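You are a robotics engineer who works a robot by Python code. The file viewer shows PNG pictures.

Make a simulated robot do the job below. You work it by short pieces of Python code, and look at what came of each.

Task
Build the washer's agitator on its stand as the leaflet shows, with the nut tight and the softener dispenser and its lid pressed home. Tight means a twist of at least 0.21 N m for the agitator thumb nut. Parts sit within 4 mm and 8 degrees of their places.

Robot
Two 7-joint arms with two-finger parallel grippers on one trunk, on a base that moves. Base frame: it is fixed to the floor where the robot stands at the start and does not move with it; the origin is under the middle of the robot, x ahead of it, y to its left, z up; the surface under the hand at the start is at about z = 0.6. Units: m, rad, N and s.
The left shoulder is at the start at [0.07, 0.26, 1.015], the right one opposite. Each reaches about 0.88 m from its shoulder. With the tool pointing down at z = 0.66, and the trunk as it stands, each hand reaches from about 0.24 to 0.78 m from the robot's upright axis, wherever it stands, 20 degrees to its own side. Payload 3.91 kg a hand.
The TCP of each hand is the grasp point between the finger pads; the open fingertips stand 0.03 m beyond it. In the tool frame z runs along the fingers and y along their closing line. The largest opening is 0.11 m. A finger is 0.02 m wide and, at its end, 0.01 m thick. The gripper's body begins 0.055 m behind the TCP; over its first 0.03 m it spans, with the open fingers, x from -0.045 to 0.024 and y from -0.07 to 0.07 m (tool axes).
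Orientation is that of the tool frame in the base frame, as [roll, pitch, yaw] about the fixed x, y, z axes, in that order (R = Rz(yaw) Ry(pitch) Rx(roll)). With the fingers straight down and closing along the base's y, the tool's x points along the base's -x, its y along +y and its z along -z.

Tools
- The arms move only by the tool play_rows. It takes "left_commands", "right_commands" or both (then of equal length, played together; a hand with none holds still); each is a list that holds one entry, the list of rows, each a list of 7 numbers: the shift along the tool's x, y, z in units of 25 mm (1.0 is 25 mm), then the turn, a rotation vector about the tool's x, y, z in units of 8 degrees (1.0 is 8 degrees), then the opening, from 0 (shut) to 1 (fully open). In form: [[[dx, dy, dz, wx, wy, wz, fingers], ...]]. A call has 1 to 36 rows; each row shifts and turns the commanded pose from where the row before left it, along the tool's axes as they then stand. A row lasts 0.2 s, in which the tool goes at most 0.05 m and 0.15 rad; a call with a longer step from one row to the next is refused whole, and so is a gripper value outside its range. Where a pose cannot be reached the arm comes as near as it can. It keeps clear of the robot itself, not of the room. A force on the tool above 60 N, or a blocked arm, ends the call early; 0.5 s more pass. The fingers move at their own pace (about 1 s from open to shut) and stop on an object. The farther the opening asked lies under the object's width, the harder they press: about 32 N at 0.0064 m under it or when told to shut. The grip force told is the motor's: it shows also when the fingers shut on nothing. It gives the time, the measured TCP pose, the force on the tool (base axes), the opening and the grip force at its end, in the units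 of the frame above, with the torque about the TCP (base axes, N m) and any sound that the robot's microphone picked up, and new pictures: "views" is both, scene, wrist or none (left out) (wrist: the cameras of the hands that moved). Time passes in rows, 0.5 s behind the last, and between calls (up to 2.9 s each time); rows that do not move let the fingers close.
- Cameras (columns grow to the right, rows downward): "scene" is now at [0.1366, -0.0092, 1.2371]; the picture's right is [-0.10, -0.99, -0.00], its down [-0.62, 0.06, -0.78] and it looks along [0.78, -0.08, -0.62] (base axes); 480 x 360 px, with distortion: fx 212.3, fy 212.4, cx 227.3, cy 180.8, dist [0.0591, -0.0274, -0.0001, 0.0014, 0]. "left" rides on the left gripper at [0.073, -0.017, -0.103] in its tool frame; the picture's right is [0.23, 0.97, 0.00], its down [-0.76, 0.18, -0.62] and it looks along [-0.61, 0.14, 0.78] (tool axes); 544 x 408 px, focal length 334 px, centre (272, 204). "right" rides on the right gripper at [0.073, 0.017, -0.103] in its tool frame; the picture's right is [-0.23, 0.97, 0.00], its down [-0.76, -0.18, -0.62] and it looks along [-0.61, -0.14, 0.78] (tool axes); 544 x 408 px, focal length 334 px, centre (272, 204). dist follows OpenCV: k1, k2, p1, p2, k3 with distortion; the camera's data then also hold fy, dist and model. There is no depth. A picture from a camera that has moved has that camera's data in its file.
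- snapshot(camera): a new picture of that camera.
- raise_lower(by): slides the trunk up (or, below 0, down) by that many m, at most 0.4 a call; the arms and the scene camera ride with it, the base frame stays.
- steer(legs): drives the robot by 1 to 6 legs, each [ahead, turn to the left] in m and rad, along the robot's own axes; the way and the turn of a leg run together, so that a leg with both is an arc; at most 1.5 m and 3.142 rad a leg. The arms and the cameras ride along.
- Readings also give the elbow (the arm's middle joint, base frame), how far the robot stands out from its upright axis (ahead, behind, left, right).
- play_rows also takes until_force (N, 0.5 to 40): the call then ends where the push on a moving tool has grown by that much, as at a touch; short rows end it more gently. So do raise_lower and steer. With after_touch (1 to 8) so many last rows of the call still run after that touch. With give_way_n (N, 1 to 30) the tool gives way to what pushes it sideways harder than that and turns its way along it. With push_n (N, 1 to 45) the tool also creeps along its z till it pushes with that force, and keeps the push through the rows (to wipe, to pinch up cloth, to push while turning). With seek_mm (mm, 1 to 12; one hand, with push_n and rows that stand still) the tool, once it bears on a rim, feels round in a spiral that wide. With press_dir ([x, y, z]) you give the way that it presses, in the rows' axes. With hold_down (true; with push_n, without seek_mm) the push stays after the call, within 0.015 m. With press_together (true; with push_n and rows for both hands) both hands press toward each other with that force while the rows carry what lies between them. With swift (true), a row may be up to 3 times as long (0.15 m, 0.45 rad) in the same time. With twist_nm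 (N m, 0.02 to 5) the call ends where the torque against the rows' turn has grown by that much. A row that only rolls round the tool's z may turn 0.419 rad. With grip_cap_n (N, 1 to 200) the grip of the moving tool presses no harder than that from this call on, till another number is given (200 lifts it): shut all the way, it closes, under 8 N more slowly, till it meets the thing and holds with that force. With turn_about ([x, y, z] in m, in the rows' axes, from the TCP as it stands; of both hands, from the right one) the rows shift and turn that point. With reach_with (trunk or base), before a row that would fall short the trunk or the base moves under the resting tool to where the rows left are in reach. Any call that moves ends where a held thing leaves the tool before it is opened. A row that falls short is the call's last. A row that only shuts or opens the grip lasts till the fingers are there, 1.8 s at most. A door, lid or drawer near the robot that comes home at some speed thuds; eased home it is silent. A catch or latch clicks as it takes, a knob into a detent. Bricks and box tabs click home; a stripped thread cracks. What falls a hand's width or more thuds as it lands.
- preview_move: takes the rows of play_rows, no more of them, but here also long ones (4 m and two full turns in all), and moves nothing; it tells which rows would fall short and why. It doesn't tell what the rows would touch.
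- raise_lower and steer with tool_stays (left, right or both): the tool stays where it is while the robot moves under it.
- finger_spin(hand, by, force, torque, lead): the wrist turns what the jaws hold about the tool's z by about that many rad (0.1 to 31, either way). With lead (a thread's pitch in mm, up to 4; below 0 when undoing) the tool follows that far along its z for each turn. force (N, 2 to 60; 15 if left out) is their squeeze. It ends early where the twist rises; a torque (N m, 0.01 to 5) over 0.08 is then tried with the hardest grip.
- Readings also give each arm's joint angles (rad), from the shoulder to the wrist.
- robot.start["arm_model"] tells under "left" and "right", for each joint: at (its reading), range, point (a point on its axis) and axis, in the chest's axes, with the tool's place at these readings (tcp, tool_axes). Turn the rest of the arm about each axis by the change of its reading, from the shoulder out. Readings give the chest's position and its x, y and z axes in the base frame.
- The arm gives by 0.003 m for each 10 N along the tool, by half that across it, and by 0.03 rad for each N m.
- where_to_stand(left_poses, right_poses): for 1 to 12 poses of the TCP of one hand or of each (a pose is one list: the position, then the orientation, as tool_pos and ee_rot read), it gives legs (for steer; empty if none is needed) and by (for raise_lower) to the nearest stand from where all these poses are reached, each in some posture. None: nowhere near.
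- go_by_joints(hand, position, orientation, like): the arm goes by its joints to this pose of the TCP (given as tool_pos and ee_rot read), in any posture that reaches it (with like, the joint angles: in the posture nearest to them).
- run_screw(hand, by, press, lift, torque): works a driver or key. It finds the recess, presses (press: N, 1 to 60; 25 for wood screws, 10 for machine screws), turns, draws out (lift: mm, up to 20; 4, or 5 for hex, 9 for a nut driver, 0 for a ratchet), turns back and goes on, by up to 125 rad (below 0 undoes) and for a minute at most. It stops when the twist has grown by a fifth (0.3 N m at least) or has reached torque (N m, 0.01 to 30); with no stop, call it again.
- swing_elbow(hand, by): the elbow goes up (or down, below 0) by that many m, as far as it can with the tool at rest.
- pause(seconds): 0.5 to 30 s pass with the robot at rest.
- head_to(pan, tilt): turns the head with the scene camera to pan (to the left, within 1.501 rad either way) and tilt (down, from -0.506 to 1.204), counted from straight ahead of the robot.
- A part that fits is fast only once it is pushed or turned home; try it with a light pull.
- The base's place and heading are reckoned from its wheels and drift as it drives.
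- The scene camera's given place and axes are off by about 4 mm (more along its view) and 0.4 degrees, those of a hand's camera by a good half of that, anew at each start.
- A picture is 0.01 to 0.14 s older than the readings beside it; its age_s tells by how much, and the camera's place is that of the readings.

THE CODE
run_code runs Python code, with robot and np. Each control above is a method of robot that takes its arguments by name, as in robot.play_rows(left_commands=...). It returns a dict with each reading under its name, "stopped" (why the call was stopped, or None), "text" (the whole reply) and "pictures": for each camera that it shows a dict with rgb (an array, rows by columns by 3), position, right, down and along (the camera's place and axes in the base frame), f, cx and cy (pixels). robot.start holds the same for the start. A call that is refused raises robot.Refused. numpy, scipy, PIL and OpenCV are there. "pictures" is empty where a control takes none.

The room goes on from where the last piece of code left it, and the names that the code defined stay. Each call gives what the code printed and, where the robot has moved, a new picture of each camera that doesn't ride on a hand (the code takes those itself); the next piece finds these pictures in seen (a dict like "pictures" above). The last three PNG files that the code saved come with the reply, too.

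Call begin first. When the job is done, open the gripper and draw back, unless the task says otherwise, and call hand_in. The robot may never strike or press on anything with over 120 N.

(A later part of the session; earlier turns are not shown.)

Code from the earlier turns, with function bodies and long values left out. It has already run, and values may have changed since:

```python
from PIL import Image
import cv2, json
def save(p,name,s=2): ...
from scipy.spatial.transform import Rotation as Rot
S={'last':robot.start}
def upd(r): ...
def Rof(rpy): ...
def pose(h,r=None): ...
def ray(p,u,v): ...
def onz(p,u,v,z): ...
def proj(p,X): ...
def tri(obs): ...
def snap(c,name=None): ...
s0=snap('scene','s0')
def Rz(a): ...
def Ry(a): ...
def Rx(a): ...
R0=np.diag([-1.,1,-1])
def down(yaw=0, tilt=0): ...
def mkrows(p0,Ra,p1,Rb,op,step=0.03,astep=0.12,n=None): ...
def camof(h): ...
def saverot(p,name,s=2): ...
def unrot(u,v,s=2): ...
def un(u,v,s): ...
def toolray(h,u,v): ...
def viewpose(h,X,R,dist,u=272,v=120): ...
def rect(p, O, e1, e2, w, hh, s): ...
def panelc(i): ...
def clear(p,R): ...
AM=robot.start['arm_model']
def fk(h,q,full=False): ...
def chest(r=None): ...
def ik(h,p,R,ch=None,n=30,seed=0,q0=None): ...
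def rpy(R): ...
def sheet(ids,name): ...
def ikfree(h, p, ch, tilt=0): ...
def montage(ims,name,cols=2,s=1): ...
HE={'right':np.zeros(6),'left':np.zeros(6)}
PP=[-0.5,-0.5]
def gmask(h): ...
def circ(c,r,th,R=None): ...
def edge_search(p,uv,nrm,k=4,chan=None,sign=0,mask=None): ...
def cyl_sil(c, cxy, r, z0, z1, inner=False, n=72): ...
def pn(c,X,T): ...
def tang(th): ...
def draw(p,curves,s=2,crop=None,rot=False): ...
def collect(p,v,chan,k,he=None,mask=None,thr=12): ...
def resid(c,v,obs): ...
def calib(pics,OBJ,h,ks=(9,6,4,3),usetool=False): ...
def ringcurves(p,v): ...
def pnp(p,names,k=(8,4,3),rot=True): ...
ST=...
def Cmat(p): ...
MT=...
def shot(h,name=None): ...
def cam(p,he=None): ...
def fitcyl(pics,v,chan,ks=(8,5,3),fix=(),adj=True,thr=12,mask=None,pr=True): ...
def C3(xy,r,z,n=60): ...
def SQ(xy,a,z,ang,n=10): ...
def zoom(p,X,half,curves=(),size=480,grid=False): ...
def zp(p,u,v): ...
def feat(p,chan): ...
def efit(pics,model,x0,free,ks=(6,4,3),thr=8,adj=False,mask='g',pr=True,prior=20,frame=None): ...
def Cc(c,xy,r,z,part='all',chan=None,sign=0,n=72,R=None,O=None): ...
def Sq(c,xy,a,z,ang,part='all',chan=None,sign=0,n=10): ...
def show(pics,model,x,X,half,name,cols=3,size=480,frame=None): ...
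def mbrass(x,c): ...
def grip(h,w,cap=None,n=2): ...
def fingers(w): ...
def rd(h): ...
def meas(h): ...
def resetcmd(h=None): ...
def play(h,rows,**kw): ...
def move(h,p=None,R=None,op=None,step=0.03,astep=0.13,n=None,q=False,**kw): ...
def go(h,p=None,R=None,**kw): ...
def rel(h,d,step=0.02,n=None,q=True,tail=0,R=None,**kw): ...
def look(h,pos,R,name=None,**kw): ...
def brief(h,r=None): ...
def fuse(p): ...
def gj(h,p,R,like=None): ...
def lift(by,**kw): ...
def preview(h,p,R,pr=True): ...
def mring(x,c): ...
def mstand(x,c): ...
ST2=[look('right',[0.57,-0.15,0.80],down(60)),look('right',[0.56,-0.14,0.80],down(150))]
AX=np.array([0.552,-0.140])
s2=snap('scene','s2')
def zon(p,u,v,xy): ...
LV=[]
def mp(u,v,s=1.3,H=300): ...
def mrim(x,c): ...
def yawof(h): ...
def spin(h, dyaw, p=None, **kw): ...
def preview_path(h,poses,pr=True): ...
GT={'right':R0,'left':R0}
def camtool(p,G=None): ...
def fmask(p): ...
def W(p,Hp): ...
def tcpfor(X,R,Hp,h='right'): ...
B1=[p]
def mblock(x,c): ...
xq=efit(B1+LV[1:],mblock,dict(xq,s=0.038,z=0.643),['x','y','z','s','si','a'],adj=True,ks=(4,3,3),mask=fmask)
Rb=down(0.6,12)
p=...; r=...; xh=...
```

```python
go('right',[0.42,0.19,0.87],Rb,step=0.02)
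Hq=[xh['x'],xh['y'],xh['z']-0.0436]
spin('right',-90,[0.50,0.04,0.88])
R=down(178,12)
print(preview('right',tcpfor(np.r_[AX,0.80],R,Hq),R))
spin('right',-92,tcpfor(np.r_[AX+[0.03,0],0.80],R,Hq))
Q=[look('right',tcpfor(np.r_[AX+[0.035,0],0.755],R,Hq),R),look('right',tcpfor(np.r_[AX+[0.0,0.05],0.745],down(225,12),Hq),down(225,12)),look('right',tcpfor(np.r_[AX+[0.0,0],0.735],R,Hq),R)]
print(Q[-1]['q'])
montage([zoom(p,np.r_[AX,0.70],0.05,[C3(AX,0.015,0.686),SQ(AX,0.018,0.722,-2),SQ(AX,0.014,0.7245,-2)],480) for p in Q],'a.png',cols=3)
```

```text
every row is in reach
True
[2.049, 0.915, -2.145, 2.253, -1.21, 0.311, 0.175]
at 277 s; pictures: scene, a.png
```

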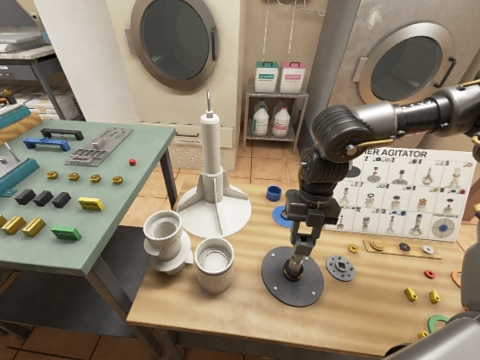

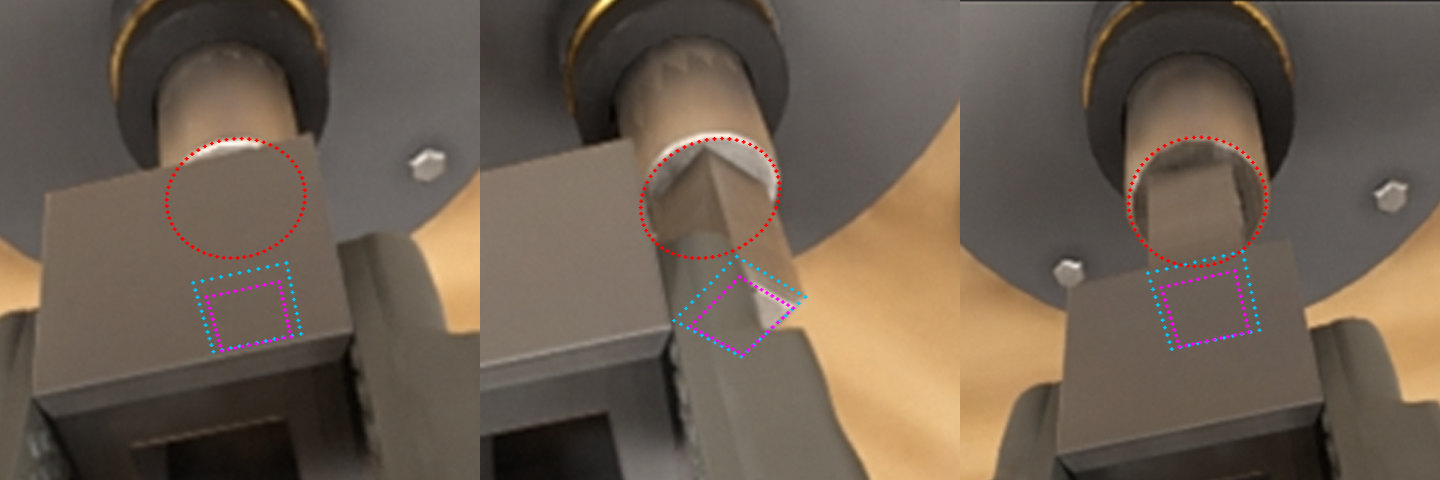

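```python
def msq(x,c):
    xy=[x['x'],x['y']]
    return mstand(x,c)+[Sq(c,xy,x['s'],x['z1'],x['a'],'far'),Sq(c,xy,x['s'],x['z0'],x['a'],'near'),Sq(c,xy,x['s2'],x['z2'],x['a'],'near'),Cc(c,xy,x['r'],x['z0'],'near')]
x0=dict(x=0.5519,y=-0.1377,s=0.018,z1=0.722,z0=0.686,a=-2,s2=0.014,z2=0.7245,r=0.0145)
x1=efit(ST,msq,x0,['x','y','s','z1','z0','a','s2','z2','r'],adj=True,ks=(2.5,2.5),thr=6,mask=fmask)
x2=efit(ST2,msq,dict(x1,y=-0.14),['x','y','a'],adj=True,ks=(2.5,2.5),thr=6,mask=fmask)
show([ST[0],ST[5],ST[4],ST2[0],ST2[1]],lambda x,c:msq(x,c)[2:],x1,[0.552,-0.139,0.70],0.03,'a.png')
for p in Q: xs=efit([p],mstand,dict(x=AX[0],y=AX[1]),['x','y'],mask=fmask); print(W(p,Hq))
```

```text
{'x': 0.5521, 'y': -0.1375, 's': 0.0173, 'z1': 0.7227, 'z0': 0.685, 'a': -1.4932, 's2': 0.0135, 'z2': 0.7255, 'r': 0.0143} med 0.17 inl 633/723
{'x': 0.5517, 'y': -0.1398, 'a': -2.7407} med 0.24 inl 190/238
{'x': 0.5516, 'y': -0.1395} med 0.12 inl 30/30
[ 0.5878 -0.1392  0.7537]
{'x': 0.5526, 'y': -0.1387} med 0.15 inl 26/26
[ 0.5543 -0.0894  0.7448]
{'x': 0.5519, 'y': -0.14} med 0.06 inl 28/28
[ 0.5524 -0.1388  0.7364]
at 277 s; pictures: a.png
```

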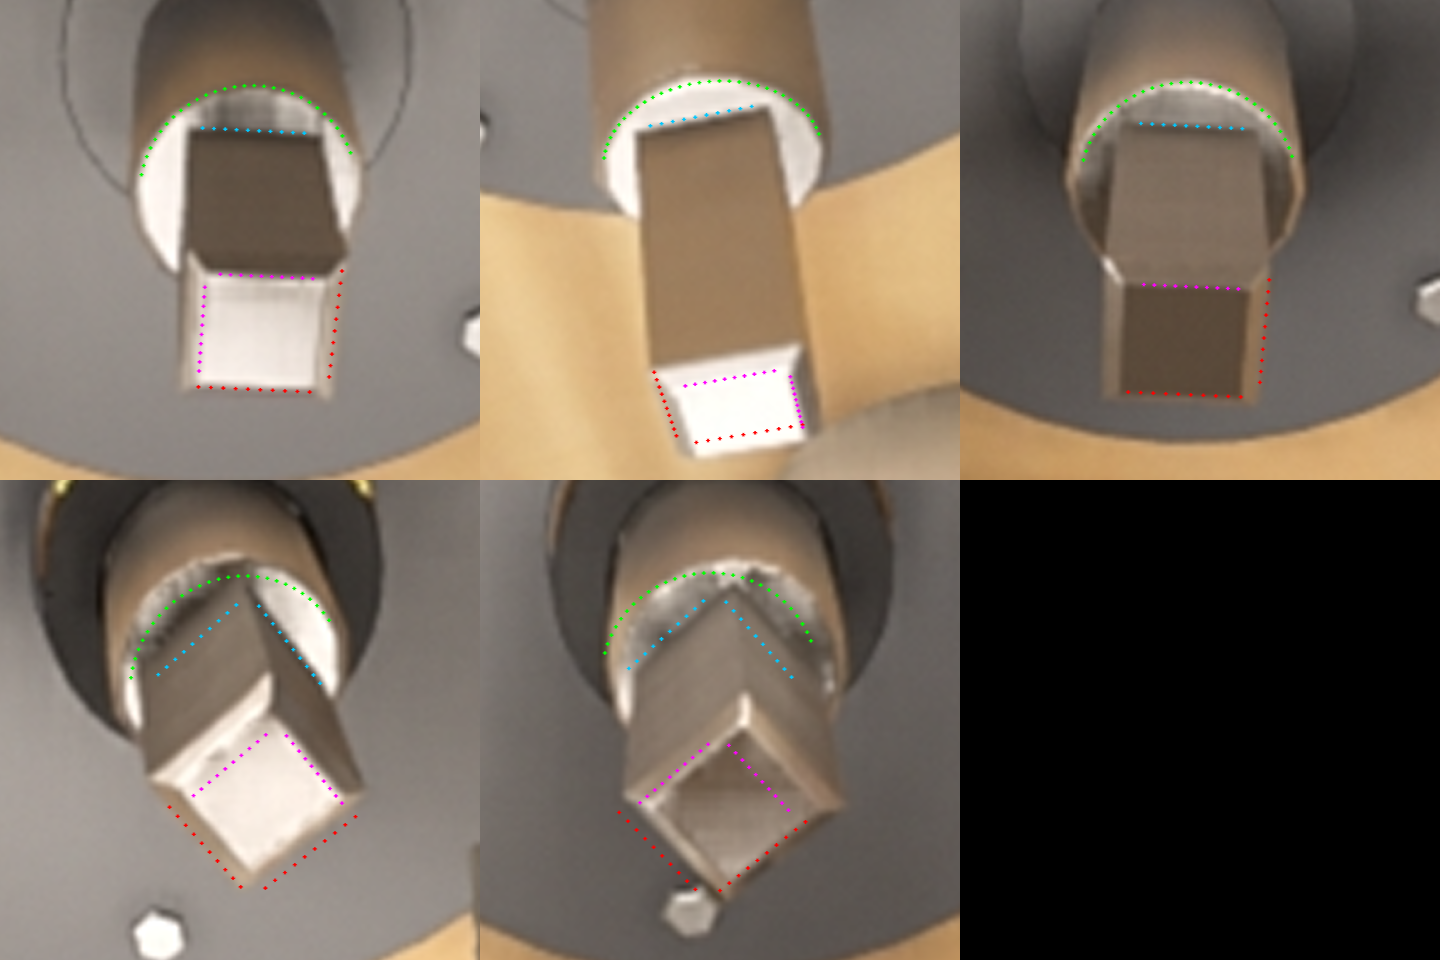

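```python
AX=np.array([0.5518,-0.1398])
def servo(h,Hp,target,z,tol=0.0005,it=5,pr=True):
    # target(p)->xy of the aim in this picture's frame; brings held point Hp over it at height z
    for i in range(it):
        p=shot(h); t=np.array(target(p)); w=W(p,Hp); d=np.r_[t-w[:2],z-w[2]]
        if pr: print('  servo',np.round(d*1e3,2))
        if np.linalg.norm(d[:2])<tol or i==it-1: break
        assert np.linalg.norm(d[:2])<0.008
        rel(h,d*[0.8,0.8,0.5],n=2,tail=1)
    return p,d
def tstand(p):
    xs=efit([p],mstand,dict(x=AX[0],y=AX[1]),['x','y'],mask=fmask,pr=False); return xs['x'],xs['y']
go('right',tcpfor(np.r_[AX,0.729],R,Hq),R,n=3)
p,d=servo('right',Hq,tstand,0.729)
r=rel('right',[0,0,-0.012],n=10,until_force=4,q=False)
p=shot('right'); print(W(p,Hq))
```

```text
servo [-0.97 -0.01 -0.66]
  servo [-0.64 -0.65  1.05]
  servo [0.34 0.3  0.3 ]
right p [ 0.5618 -0.1404  0.7668] z [-0.205  0.011 -0.979] yaw 178.1 F [0.7, 0.7, 0.2] T [0.02, 0.01, -0.01] w 0.037 31.9 | stop:  | 
[ 0.5518 -0.1406  0.7176]
at 282 s; pictures: scene
```

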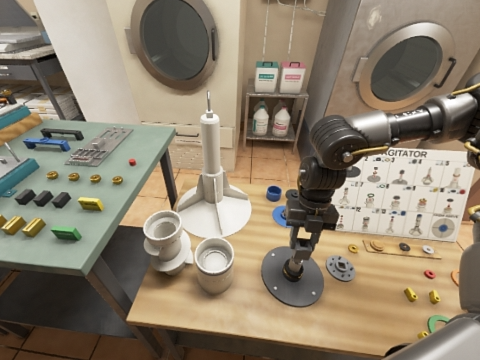

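```python
r=rel('right',[0,0,-0.036],n=18,until_force=7,q=False)
p=shot('right'); print(W(p,Hq))
save(p,'a.png')
```

```text
right p [ 0.5613 -0.1396  0.7362] z [-0.203  0.012 -0.979] yaw 178.0 F [3.2, -1.1, 1.0] T [-0.03, -0.03, 0.03] w 0.037 31.8 | stop: stopped in row 17 (right hand): the force on the tool changed by as much as was asked; the commanded pose now lies on the row's line, as far along as the tool got | 
[ 0.5517 -0.1392  0.6867]
at 286 s; pictures: scene, a.png
```

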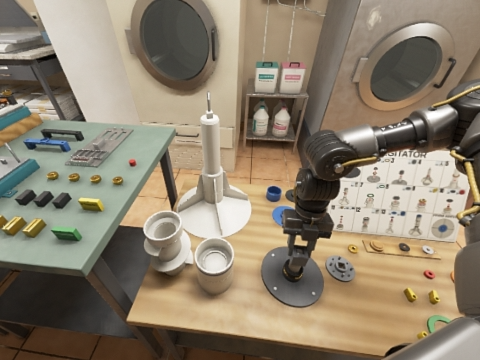

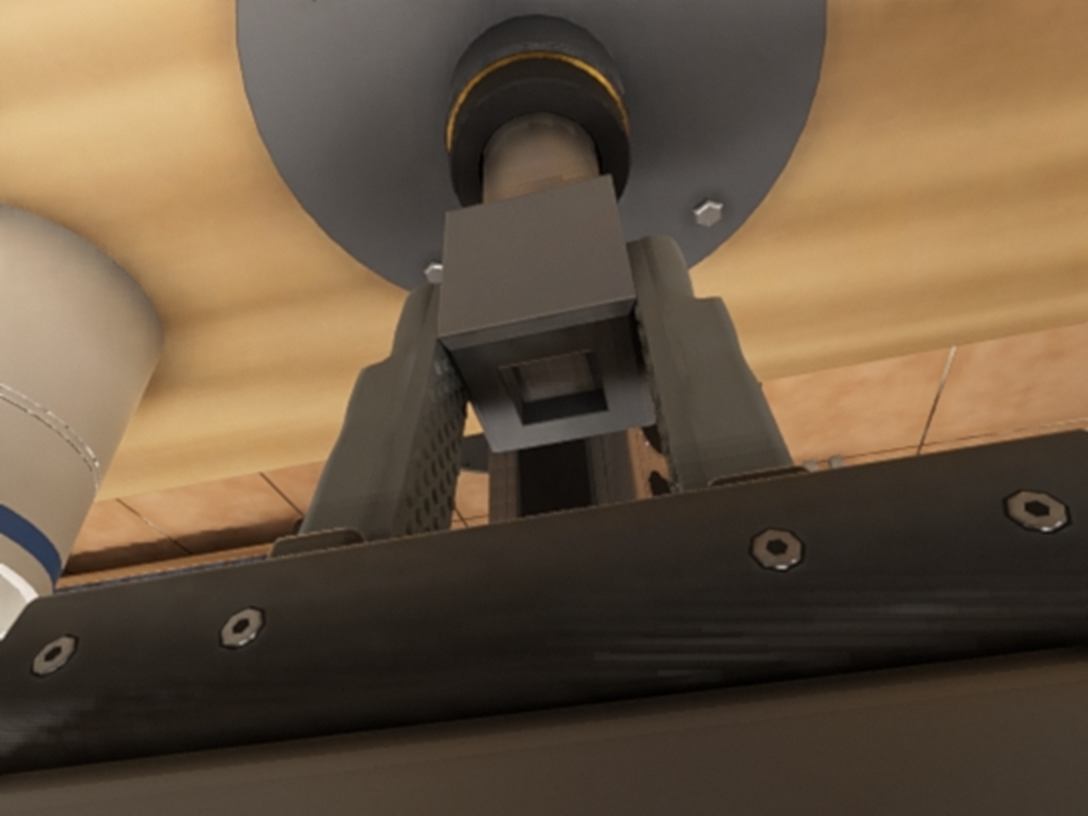

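```python
grip('right',0.06,n=3)
rel('right',[0.01,0,0.05])
GT['right']=R0
grip('right',0.11)
BK=[look('right',np.r_[AX+[0.02,0],0.80],down(180)),look('right',np.r_[AX+[0.02,-0.01],0.80],down(120))]
def mblockS(x,c):
    xy=[x['x'],x['y']]
    return [Sq(c,xy,x['s'],x['z']-0.0015,x['a'],'far'),Sq(c,xy,x['si'],x['z'],x['a'],'all',[1,1,1],1),Sq(c,xy,x['s'],x['z']-0.0436,x['a'],'near')]
xq2=efit(BK,mblockS,dict(xq,x=AX[0],y=AX[1],z=0.729,a=-2),['x','y','z','a','s'],adj=True,mask=fmask)
show(BK,mblockS,xq2,np.r_[AX,0.71],0.05,'a.png')
go('right',[0.66,-0.15,0.80],down(70))
FP=[]
for pos,R in [([0.72,-0.17,0.76],down(45)),([0.80,-0.17,0.74],down(45)),([0.83,-0.13,0.72],down(20))]:
    if preview('right',pos,R,pr=False): FP.append(look('right',pos,R)); print(FP[-1]['q'])
    else: preview('right',pos,R)
montage([p['rgb'][:300] for p in FP],'b.png',s=1.3)
```

```text
{'x': 0.5526, 'y': -0.1404, 'z': 0.7319, 'a': -1.7179, 's': 0.0367} med 0.15 inl 133/144
[1.946, 0.902, -2.175, 1.759, -1.227, 0.168, 2.03]
[1.855, 0.759, -2.238, 1.335, -1.154, 0.305, 1.784]
[1.719, 0.606, -2.149, 1.056, -1.194, 0.344, 2.129]
at 301 s; pictures: scene, a.png, b.png
```

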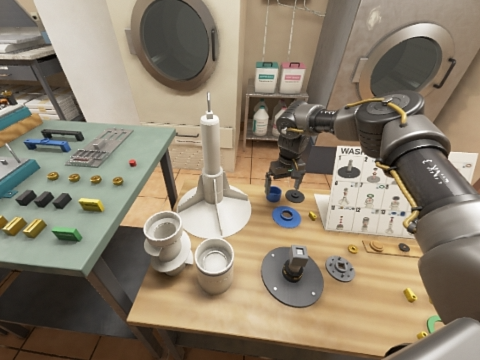

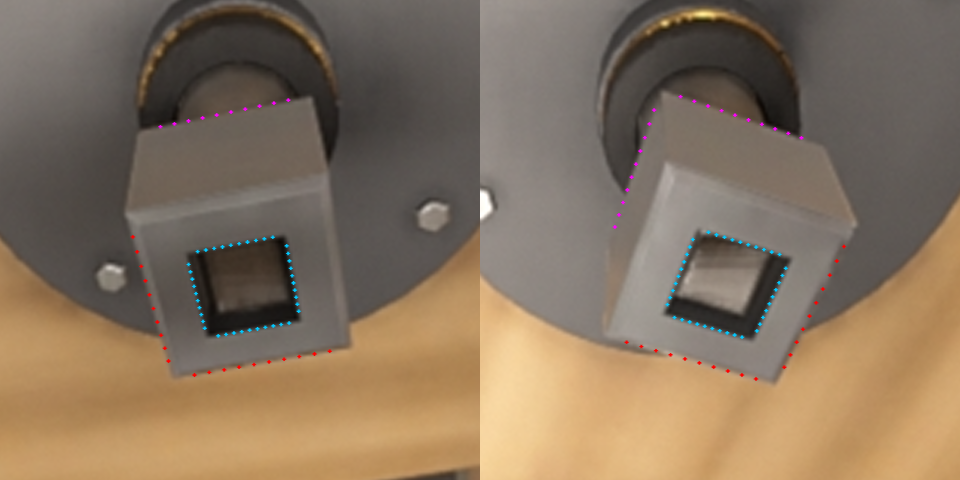

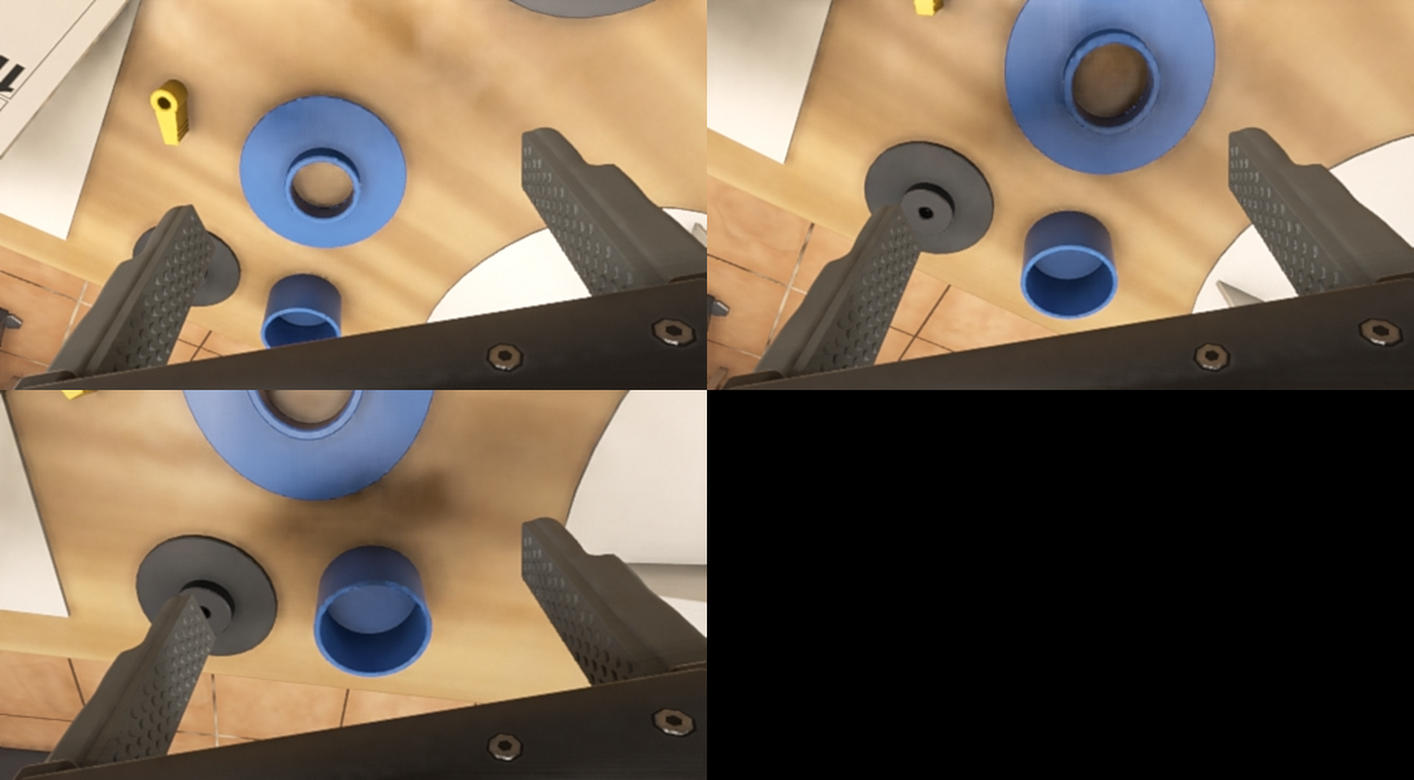

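```python
c0,c1,c2=[cam(p) for p in FP]
Xl,e=tri([(c0,*mp(324,188)),(c1,*mp(1112,85))]);print('lid',Xl,e)
Xc,e=tri([(c1,*mp(1069,280)),(c2,*mp(373,628))]);print('cup',Xc,e)
Xv,e=tri([(c1,*mp(926,212)),(c2,*mp(203,611)),(s0,*un(757,548,3))]);print('cover',Xv,e)
BLU=[-1,0,1]
def mlid(x,c):
    xy=[x['x'],x['y']]
    return [Cc(c,xy,x['ro'],x['z'],'far',BLU,-1),Cc(c,xy,x['ro'],x['z']-x['t'],'near',BLU,-1),Cc(c,xy,x['rb'],x['zb'],'near'),Cc(c,xy,x['ri'],x['zb'],'all'),Cc(c,xy,x['rb'],x['z'],'near')]
xl=efit(FP,mlid,dict(x=Xl[0],y=Xl[1],z=0.614,t=0.003,ro=0.052,rb=0.022,ri=0.019,zb=Xl[2]),['x','y','z','t','ro','rb','ri','zb'],adj=True,ks=(6,3,2.5),mask=fmask)
def mcup(x,c):
    xy=[x['x'],x['y']]
    return [Cc(c,xy,x['ro'],x['z'],'far',BLU,-1),Cc(c,xy,x['ro'],x['z']-x['t'],'near',BLU,-1),Cc(c,xy,x['ro'],x['z'],'near',[1,1,1],-1),Cc(c,xy,x['ri'],x['z'],'all',[1,1,1],1)]
xc=efit(FP,mcup,dict(x=Xc[0],y=Xc[1],z=Xc[2],t=Xc[2]-0.6005,ro=0.03,ri=0.027),['x','y','z','t','ro','ri'],ks=(6,3,2.5),mask=fmask)
def mcover(x,c):
    xy=[x['x'],x['y']]
    return [Cc(c,xy,x['ro'],x['z'],'far',[1,0.3,-0.5],1),Cc(c,xy,x['ro'],x['z']-x['t'],'near',[1,0.3,-0.5],1),Cc(c,xy,x['rb'],x['zb'],'near',[1,1,1],-1),Cc(c,xy,x['ri'],x['zb'],'all',[1,1,1],1,n=36),Cc(c,xy,x['rb'],x['z'],'near',[1,1,1],1)]
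xv=efit(FP,mcover,dict(x=Xv[0],y=Xv[1],z=0.605,t=0.004,ro=0.04,rb=0.015,ri=0.0045,zb=0.617),['x','y','z','t','ro','rb','ri','zb'],ks=(6,3,2.5),mask=fmask,thr=5)
show(FP,mlid,xl,[xl['x'],xl['y'],xl['z']],0.065,'a.png')
show(FP,mcup,xc,[xc['x'],xc['y'],xc['z']-0.02],0.05,'b.png')
show(FP,mcover,xv,[xv['x'],xv['y'],xv['z']],0.05,'c.png')
print('dog4',onz(c0,*mp(165,102),0.622),onz(c0,*mp(171,142),0.622))
```

```text
lid [ 0.7776 -0.1551  0.6161] [0.00017579303861247418, 0.00017579303861247318]
cup [ 0.8844 -0.1123  0.6336] [4.0780160337386535e-05, 4.0780160337379976e-05]
cover [ 0.904  -0.2068  0.6048] [0.0008208289052925966, 0.0016193423777204107, 0.0014195561327063203]
{'x': 0.7803, 'y': -0.1548, 'z': 0.6012, 't': 0.0005, 'ro': 0.0546, 'rb': 0.0233, 'ri': 0.0206, 'zb': 0.6142} med 0.18 inl 341/377
{'x': 0.887, 'y': -0.1122, 'z': 0.636, 't': 0.0385, 'ro': 0.0306, 'ri': 0.0275} med 0.17 inl 398/426
{'x': 0.903, 'y': -0.2073, 'z': 0.6, 't': 0.0055, 'ro': 0.0403, 'rb': 0.016, 'ri': 0.0043, 'zb': 0.6094} med 0.21 inl 292/308
dog4 [ 0.7746 -0.2549  0.622 ] [ 0.7951 -0.2452  0.622 ]
at 301 s; pictures: a.png, b.png, c.png
```

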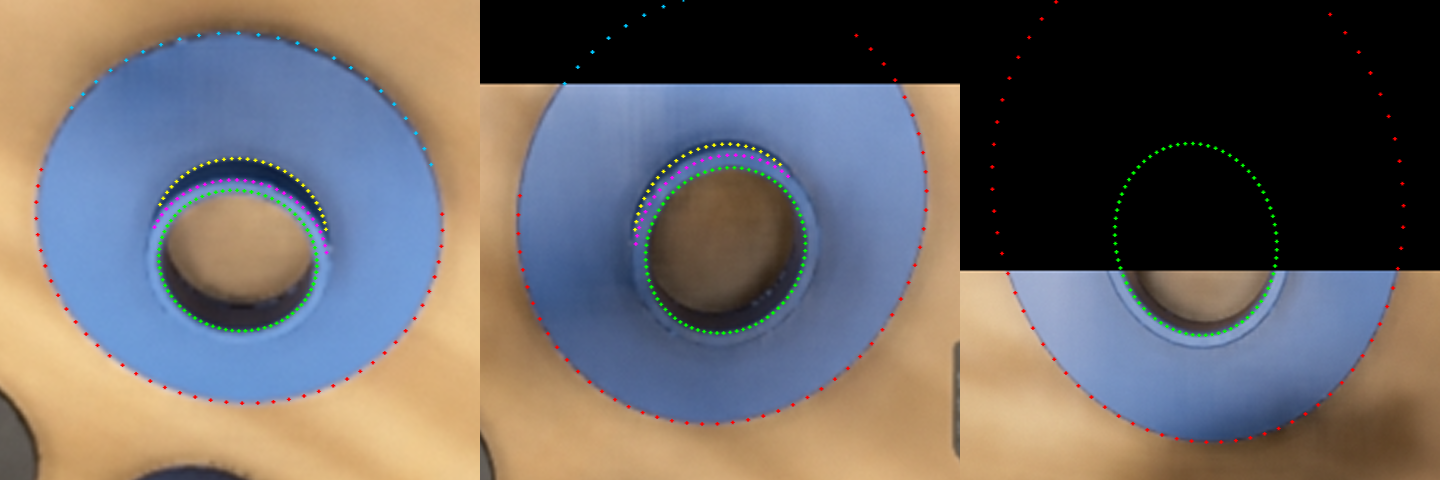

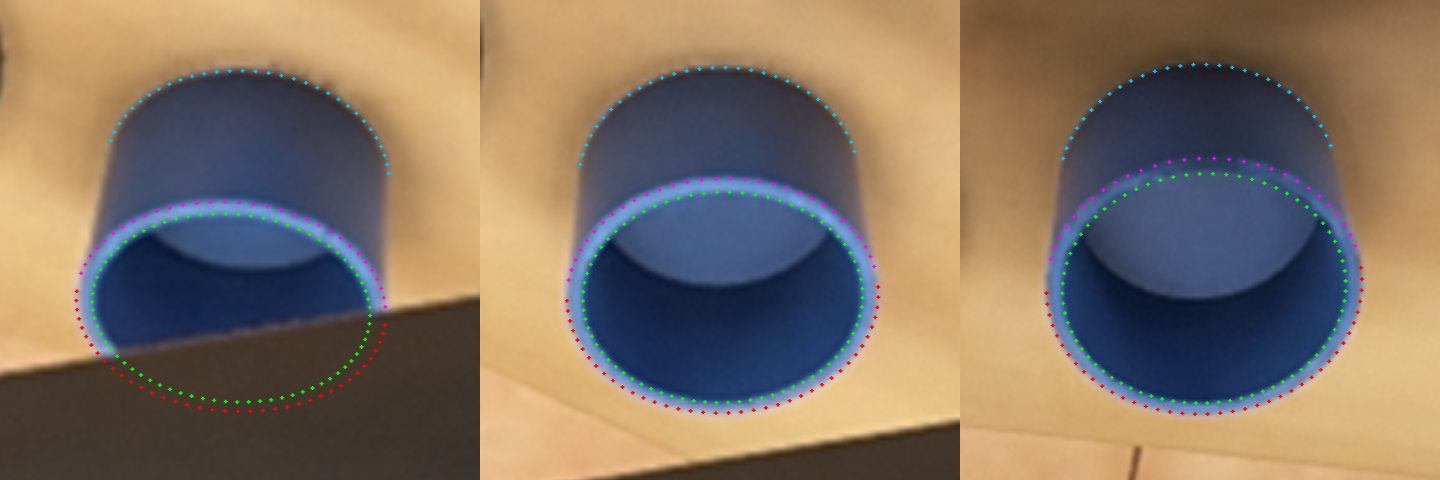

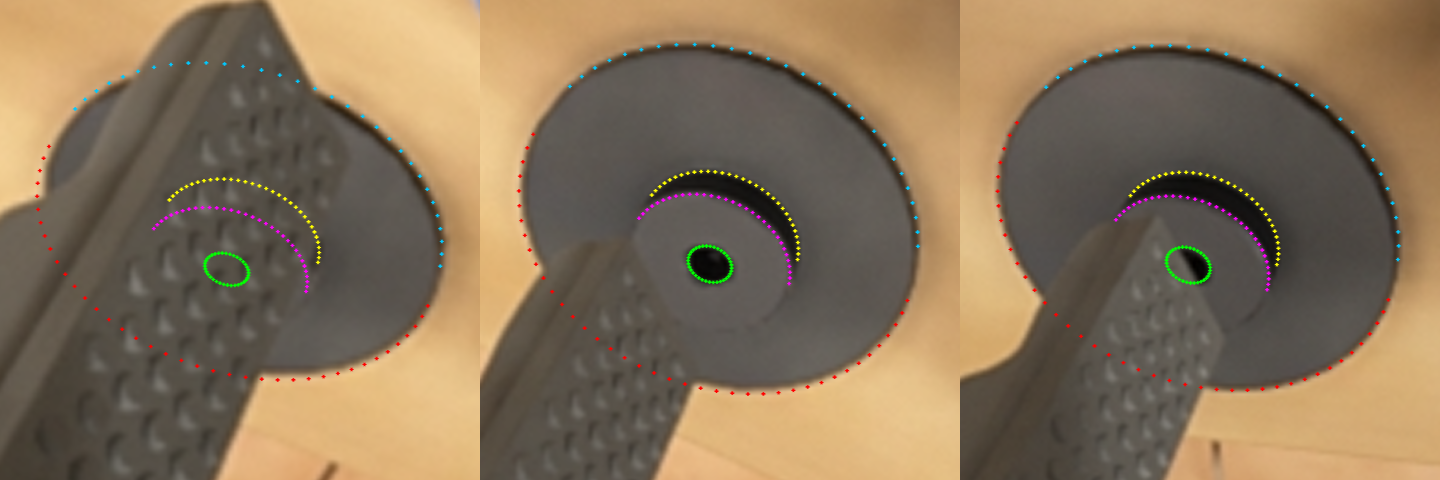

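```python
def ontable(model):
    return lambda x,c: model(dict(x,t=x['z']-0.6005),c)
for p in FP: p.pop('adj',None)
xl=efit(FP,ontable(mlid),dict(xl,z=0.604,zb=0.617,x=0.7785),['x','y','z','ro','rb','ri','zb'],adj=True,ks=(4,2.5),mask=fmask)
xc=efit(FP,ontable(mcup),dict(xc,z=0.64,x=0.884),['x','y','z','ro','ri'],ks=(4,2.5),mask=fmask)
xv=efit(FP,ontable(mcover),dict(xv,z=0.6055,zb=0.615,x=0.899,y=-0.2065),['x','y','z','ro','rb','ri','zb'],ks=(4,2.5),mask=fmask,thr=5)
ch=chest()
for nm,p in [('tray',[0.445,-0.65,0.66]),('lidspot',[0.445,-0.335,0.64]),('lidspotup',[0.445,-0.335,0.72]),('cover',[0.61,-0.46,0.64]),('cam',[0.55,-0.38,0.64]),('coverpick',[0.9,-0.206,0.637]),('cuppick',[0.884,-0.112,0.645])]:
    e,a,q=ikfree('right',p,ch); print(nm,'%.3f %.3f'%(e,a),q, ch[0]+ch[1]@fk('right',q,True)[2][3])
preview('right',[0.9,-0.206,0.637],down(80))
preview('right',[0.884,-0.112,0.645],down(45))
print(onz(cam(FP[0]),*mp(140,5),0.6),onz(cam(FP[0]),*mp(66,238),0.6),onz(cam(FP[1]),*mp(785,163),0.6))
```

```text
{'x': 0.7811, 'y': -0.1547, 'z': 0.6042, 'ro': 0.0539, 'rb': 0.0238, 'ri': 0.0202, 'zb': 0.617} med 0.13 inl 402/422
{'x': 0.8864, 'y': -0.1126, 'z': 0.6384, 'ro': 0.0302, 'ri': 0.0272} med 0.28 inl 385/428
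{'x': 0.9008, 'y': -0.2062, 'z': 0.6045, 'ro': 0.0397, 'rb': 0.0156, 'ri': 0.0043, 'zb': 0.6138} med 0.33 inl 245/307
tray 0.000 0.000 [ 0.4555  1.9826 -1.7651  1.6586 -0.2882  0.2837  0.6202] [ 0.3513 -0.5576  1.1295]
lidspot 0.000 0.000 [-0.2277  1.6639 -0.5773  2.4674 -0.925  -0.5289 -0.4864] [ 0.4405 -0.5381  1.0332]
lidspotup 0.006 0.109 [-0.6458  2.3517 -0.7477  2.5133 -0.0067 -0.2363  1.825 ] [ 0.5283 -0.3935  1.2083]
cover 0.000 0.000 [-0.1767  1.713  -0.4988  1.7707 -0.8815  0.0137 -0.3119] [ 0.4437 -0.5348  1.0548]
cam 0.000 0.000 [-0.2302  1.6957 -0.4303  2.116  -0.929  -0.2143 -0.3735] [ 0.4453 -0.5345  1.0482]
coverpick 0.001 0.030 [ 1.4228  0.4171 -2.5656  0.3143 -0.8495  0.8773 -0.9316] [ 0.6272 -0.1878  0.9433]
cuppick 0.000 0.001 [ 1.4741  0.2897 -2.5656  0.398  -0.8948  0.8438 -0.3902] [ 0.6245 -0.1385  0.9596]
right hand would fall short: row 7 (row 7: joint 3 at its end (1 is at the shoulder); short by 0.018 m and 0.14 rad; another posture of the arm reaches the last pose; with reach_with the robot looks for a place from which the rows are in reach)
every row is in reach
[ 0.7447 -0.2841  0.6   ] [ 0.9226 -0.2906  0.6   ] [ 0.9217 -0.2892  0.6   ]
at 301 s; pictures: scene
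```

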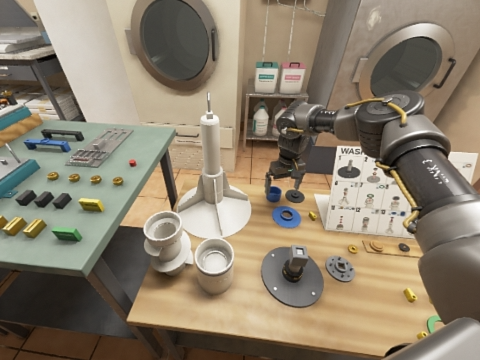

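```python
def armpts(h,q,ch):
    c,C=ch; p,R,pts=fk(h,q,True); return c+pts@C.T,c+C@p,C@R
def axes_of(h,q,ch):
    m=AM[h]; R=np.eye(3); out=[]
    for i in range(7):
        a=np.array(m['axis'][i]); a/=np.linalg.norm(a); out.append(ch[1]@R@a); R=R@Rot.from_rotvec(a*(q[i]-m['at'][i])).as_matrix()
    return np.array(out)
def overlay(s,q,ch,spheres):
    im=cv2.resize(s['rgb'],None,fx=3,fy=3,interpolation=cv2.INTER_CUBIC).copy()
    for X,r in spheres:
        u,v=proj(s,X)[0]; d=np.linalg.norm(X-s['position']); dd=(X-s['position'])@s['along']
        cv2.circle(im,(int(u*3+1),int(v*3+1)),int(3*r*s['f']/dd),(255,255,0),1); cv2.circle(im,(int(u*3+1),int(v*3+1)),3,(255,0,0),-1)
    return im
pts,tp,tR=armpts('right',ST2[1]['q'],ST2[1]['chest']); ax=axes_of('right',ST2[1]['q'],ST2[1]['chest']); print(pts,ax)
Image.fromarray(overlay(s2,None,None,[(x,0.05) for x in pts[3:]]+[(tp,0.01)])).save('a.png')
s3=snap('scene'); pts,tp,tR=armpts('right',S['last']['right_joint angles'],chest()); print(pts)
Image.fromarray(overlay(s3,None,None,[(x,0.05) for x in pts[3:]]+[(tp,0.01)])).save('b.png')
```

```text
[[ 0.226  -0.1415  1.0168]
 [ 0.2562 -0.2073  1.0168]
 [ 0.3484 -0.2626  1.0534]
 [ 0.5802 -0.3659  1.1356]
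 [ 0.5514 -0.1436  1.0676]
 [ 0.5614 -0.1406  0.9907]
 [ 0.5612 -0.1407  0.9357]] [[ 0.4171 -0.9089  0.0002]
 [ 0.4699  0.2154 -0.856 ]
 [ 0.8114 -0.4874  0.3226]
 [-0.2181  0.2597  0.9407]
 [ 0.9434  0.3031  0.135 ]
 [-0.3056  0.9522 -0.0015]
 [-0.002  -0.0023 -1.    ]]
[[ 0.2258 -0.1406  1.0211]
 [ 0.256  -0.2064  1.0211]
 [ 0.3669 -0.2267  1.0348]
 [ 0.6322 -0.2475  1.0524]
 [ 0.8103 -0.1129  0.9818]
 [ 0.8308 -0.1291  0.9087]
 [ 0.8306 -0.1292  0.8537]]
at 301 s; pictures: a.png, b.png
```

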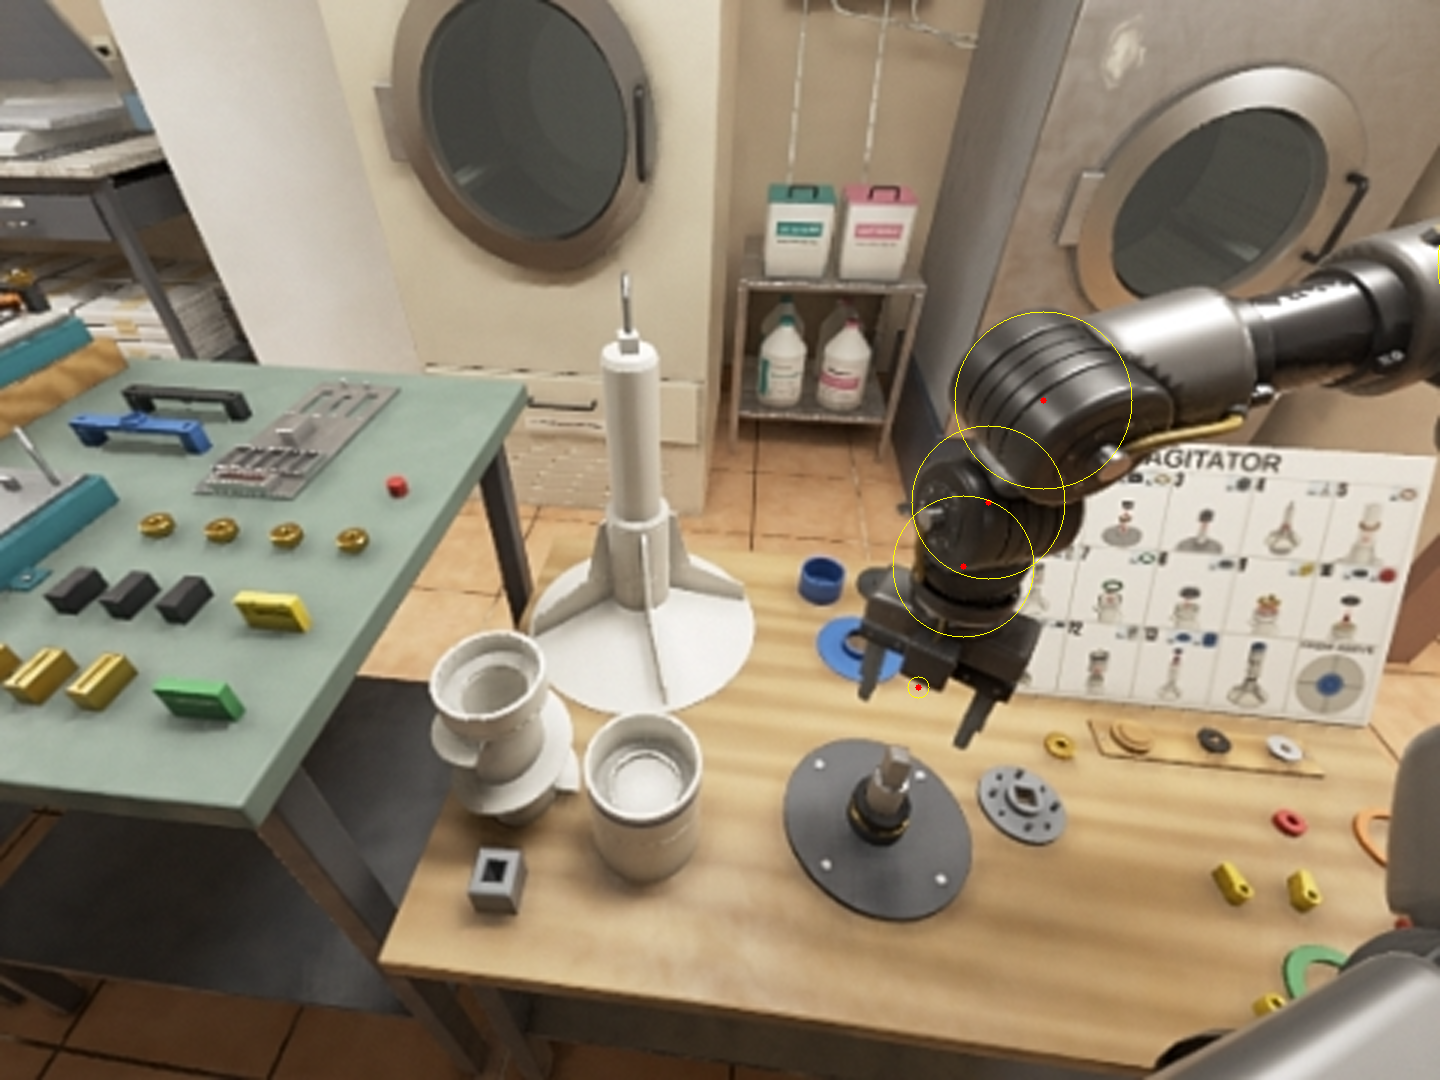

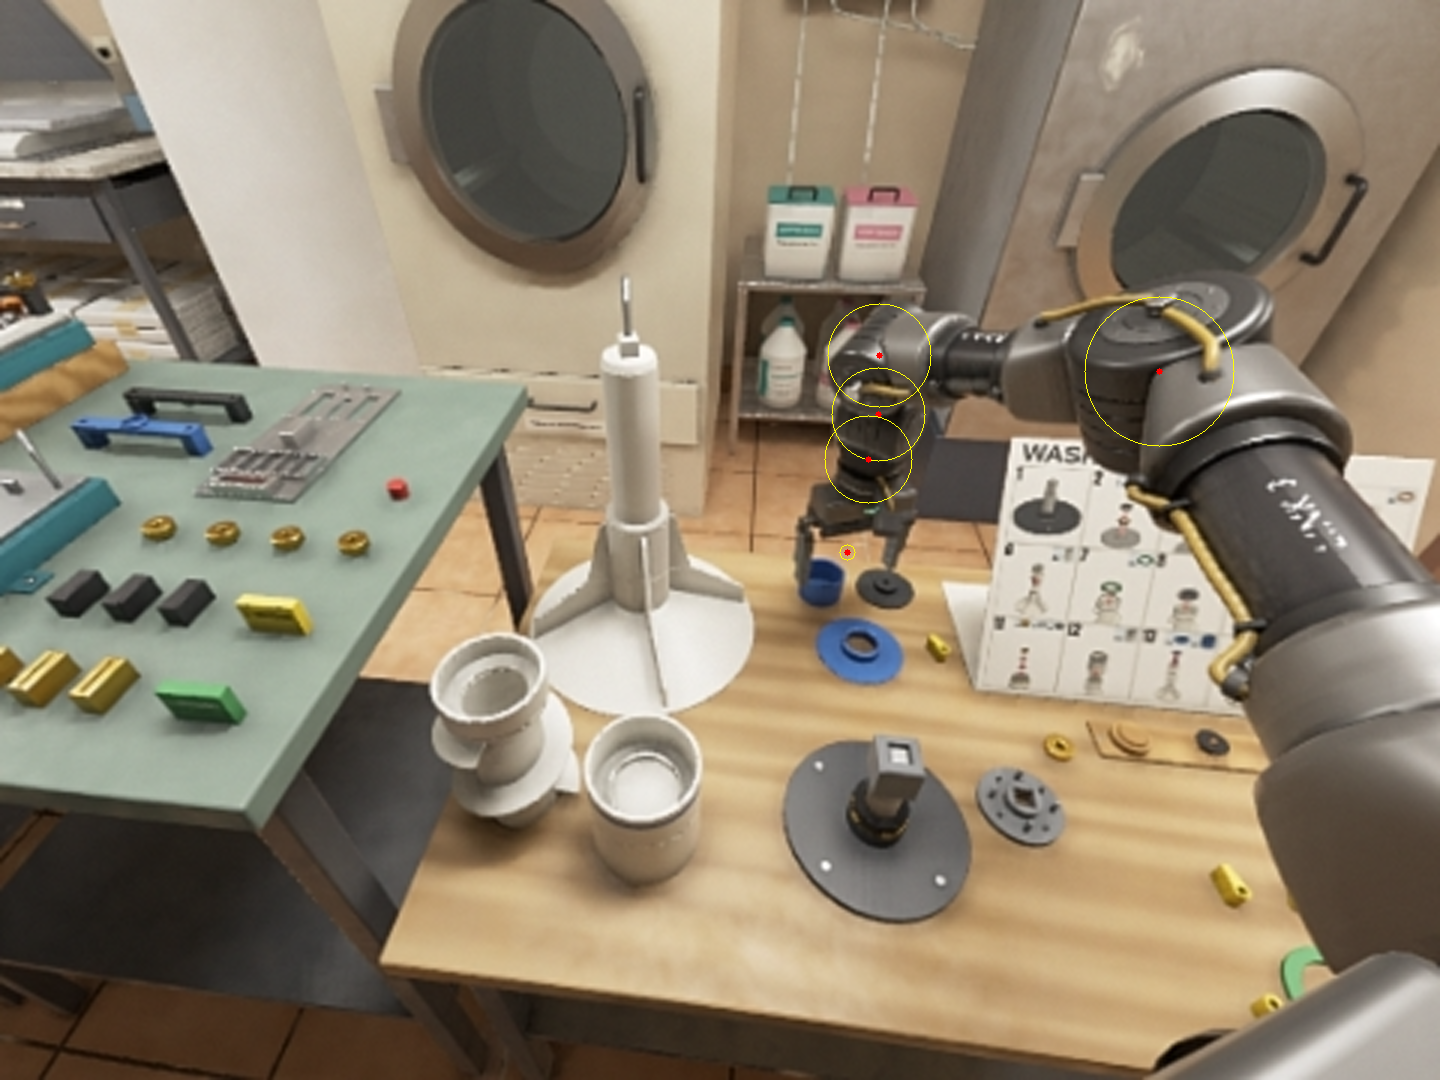

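```python
R=down(45)
preview_path('right',[([0.886,-0.1126,0.645],R),([0.86,-0.12,0.74],R),([0.68,-0.2,0.80],R),([0.61,-0.32,0.78],down(30)),([0.61,-0.46,0.70],down(10)),([0.61,-0.46,0.64],down(10))])
preview_path('right',[([0.68,-0.2,0.80],R),([0.61,-0.32,0.78],down(30)),([0.55,-0.55,0.74],down(0)),([0.445,-0.65,0.72],down(0)),([0.445,-0.65,0.65],down(0))])
for tl in (0,5,8):
    preview_path('right',[([0.85,-0.16,0.72],down(20,tl)),([0.90-0.025*np.sin(np.radians(tl)),-0.206,0.637],down(20,tl))])
grip('right',0.078)
p=look('right',[0.884,-0.1126,0.68],R)
xc2=efit([p],ontable(mcup),xc,['x','y'],mask=fmask); print(p['tp'],p['q'])
show([p],ontable(mcup),xc2,[xc['x'],xc['y'],0.63],0.07,'a.png',size=600)
```

```text
16 right hand would fall short: row 13, 14, 15, 16 (row 13: joint 3, 5 at its end (1 is at the shoulder); short by 0.051 m and 0.105 rad; another posture of the arm reaches the last pose; with reach_with the robot looks for a place from which the rows are in reach)
17 right hand would fall short: row 8, 9, 10, 11, 12, 13, 14, 15 (row 8: joint 3, 5 at its end (1 is at the shoulder); short by 0.039 m and 0.087 rad; another posture of the arm reaches the last pose; with reach_with the robot looks for a place from which the rows are in reach)
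3 right hand would fall short: row 3 (row 3: joint 3 at its end (1 is at the shoulder); short by 0.019 m and 0.0 rad; another posture of the arm reaches the last pose; with reach_with the robot looks for a place from which the rows are in reach)
3 every row is in reach
3 every row is in reach
{'x': 0.8835, 'y': -0.1128} med 0.18 inl 129/152
[ 0.8847 -0.1119  0.6793] [1.543, 0.304, -2.508, 0.435, -1.016, 0.805, 1.6]
at 304 s; pictures: scene, a.png
```

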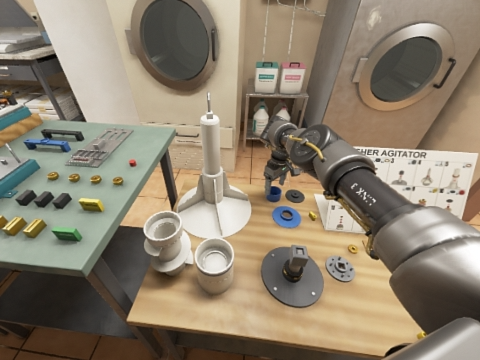

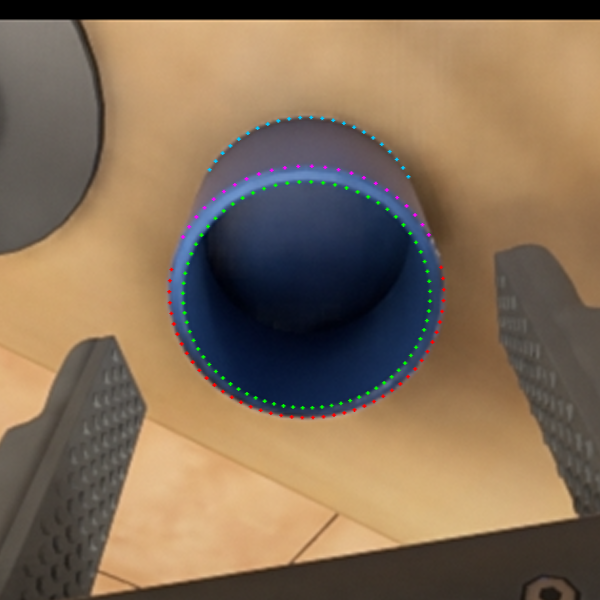

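```python
def setdown(h,xy,ztcp,R,w,f=3,hover=0.012):
    go(h,np.r_[xy,ztcp+hover],R)
    r=rel(h,[0,0,-hover-0.004],n=8,until_force=f,q=False)
    grip(h,w,n=3)
    rel(h,[0,0,0.015],n=3)
    return r
r=move('right',[0.884,-0.1126,0.648],R,step=0.006,until_force=3)
grip('right',0.0,cap=15,n=3); brief('right'); z0=meas('right')[0][2]
rel('right',[0,0,0.012],n=3)
go('right',[0.85,-0.105,0.71],R)
go('right',[0.69,-0.075,0.71],down(60))
setdown('right',[0.69,-0.075],z0,down(60),0.08)
go('right',[0.70,-0.08,0.73],down(60))
grip('right',0.048)
R=down(10,7)
p=look('right',[0.86,-0.17,0.72],R)
p=look('right',[0.885,-0.20,0.68],R)
xv2=efit([p],ontable(mcover),xv,['x','y'],mask=fmask,thr=5); print(p['tp'],p['q'],armpts('right',p['q'],chest())[0][3:])
show([p],ontable(mcover),xv2,[xv['x'],xv['y'],0.63],0.09,'a.png',size=700)
```

```text
right p [ 0.8825 -0.1121  0.6487] z [ 0.003 -0.004 -1.   ] yaw 45.1 F [-0.2, -0.3, -0.5] T [0.01, -0.01, -0.02] w 0.0779 0.1 | stop:  | 
right p [ 0.8835 -0.1126  0.6494] z [ 0.001  0.    -1.   ] yaw 45.1 F [-0.07, 0.03, -0.06] T [0.03, 0.01, 0.0] w 0.0572 15.6 | stop:  | 
right p [ 0.6915 -0.0731  0.6493] z [-0.001 -0.002 -1.   ] yaw 60.2 F [-0.3, -0.6, -0.1] T [0.0, -0.02, 0.01] w 0.0572 16.5 | stop: stopped in row 8 (right hand): the force on the tool changed by as much as was asked; the commanded pose now lies on the row's line, as far along as the tool got | 
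{'x': 0.898, 'y': -0.2064} med 0.35 inl 100/137
[ 0.8834 -0.2011  0.6782] [1.56, 0.67, -2.019, 0.784, -1.115, 0.258, 2.026] [[ 0.629  -0.2711  1.0046]
 [ 0.8397 -0.1914  0.9407]
 [ 0.8604 -0.2056  0.8673]
 [ 0.8671 -0.2044  0.8127]]
at 323 s; pictures: scene, a.png
```

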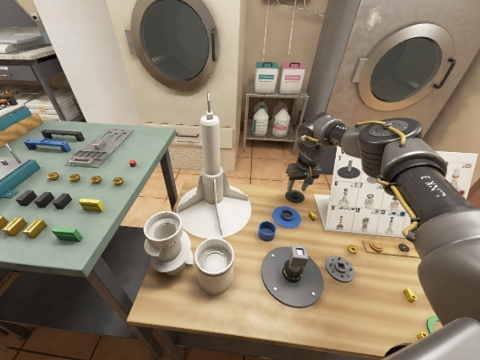

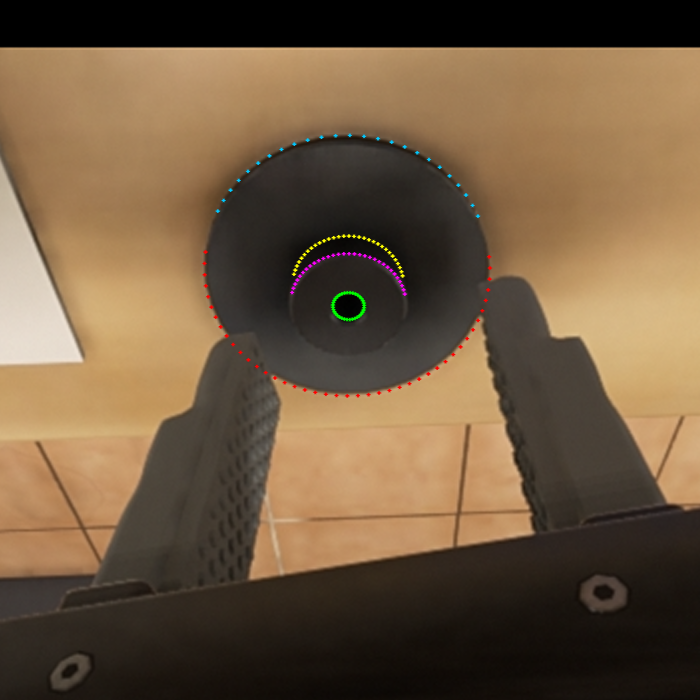

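```python
t=np.array([0.898,-0.2064,0.6075])-R[:,2]*0.03
r=move('right',t,R,step=0.005,until_force=3)
grip('right',0.0,cap=20,n=3); brief('right'); z0=meas('right')[0][2]
rel('right',[0,0,0.012],n=3)
go('right',[0.86,-0.17,0.69],R)
p=shot('right'); save(p,'a.png',1)
go('right',[0.69,-0.17,0.70],R)
R2=down(30,7)
go('right',[0.676,-0.24,0.68],R2)
setdown('right',[0.676,-0.245],z0,R2,0.05)
go('right',[0.66,-0.23,0.80],down(40))
```

```text
right p [ 0.8938 -0.2081  0.6382] z [ 0.12   0.021 -0.993] yaw 10.0 F [-0.2, 0.2, 0.6] T [0.01, 0.0, 0.01] w 0.0479 0.1 | stop:  | 
right p [ 0.8942 -0.2085  0.6386] z [ 0.12   0.019 -0.993] yaw 10.0 F [0.01, 0.09, 0.46] T [-0.01, -0.01, 0.02] w 0.0291 18.6 | stop:  | 
right p [ 0.6759 -0.2456  0.6382] z [ 0.105  0.063 -0.992] yaw 29.8 F [-0.1, 0.3, 1.1] T [-0.05, -0.01, 0.0] w 0.0291 18.4 | stop: stopped in row 8 (right hand): the force on the tool changed by as much as was asked; the commanded pose now lies on the row's line, as far along as the tool got |
at 339 s; pictures: scene, a.png
```

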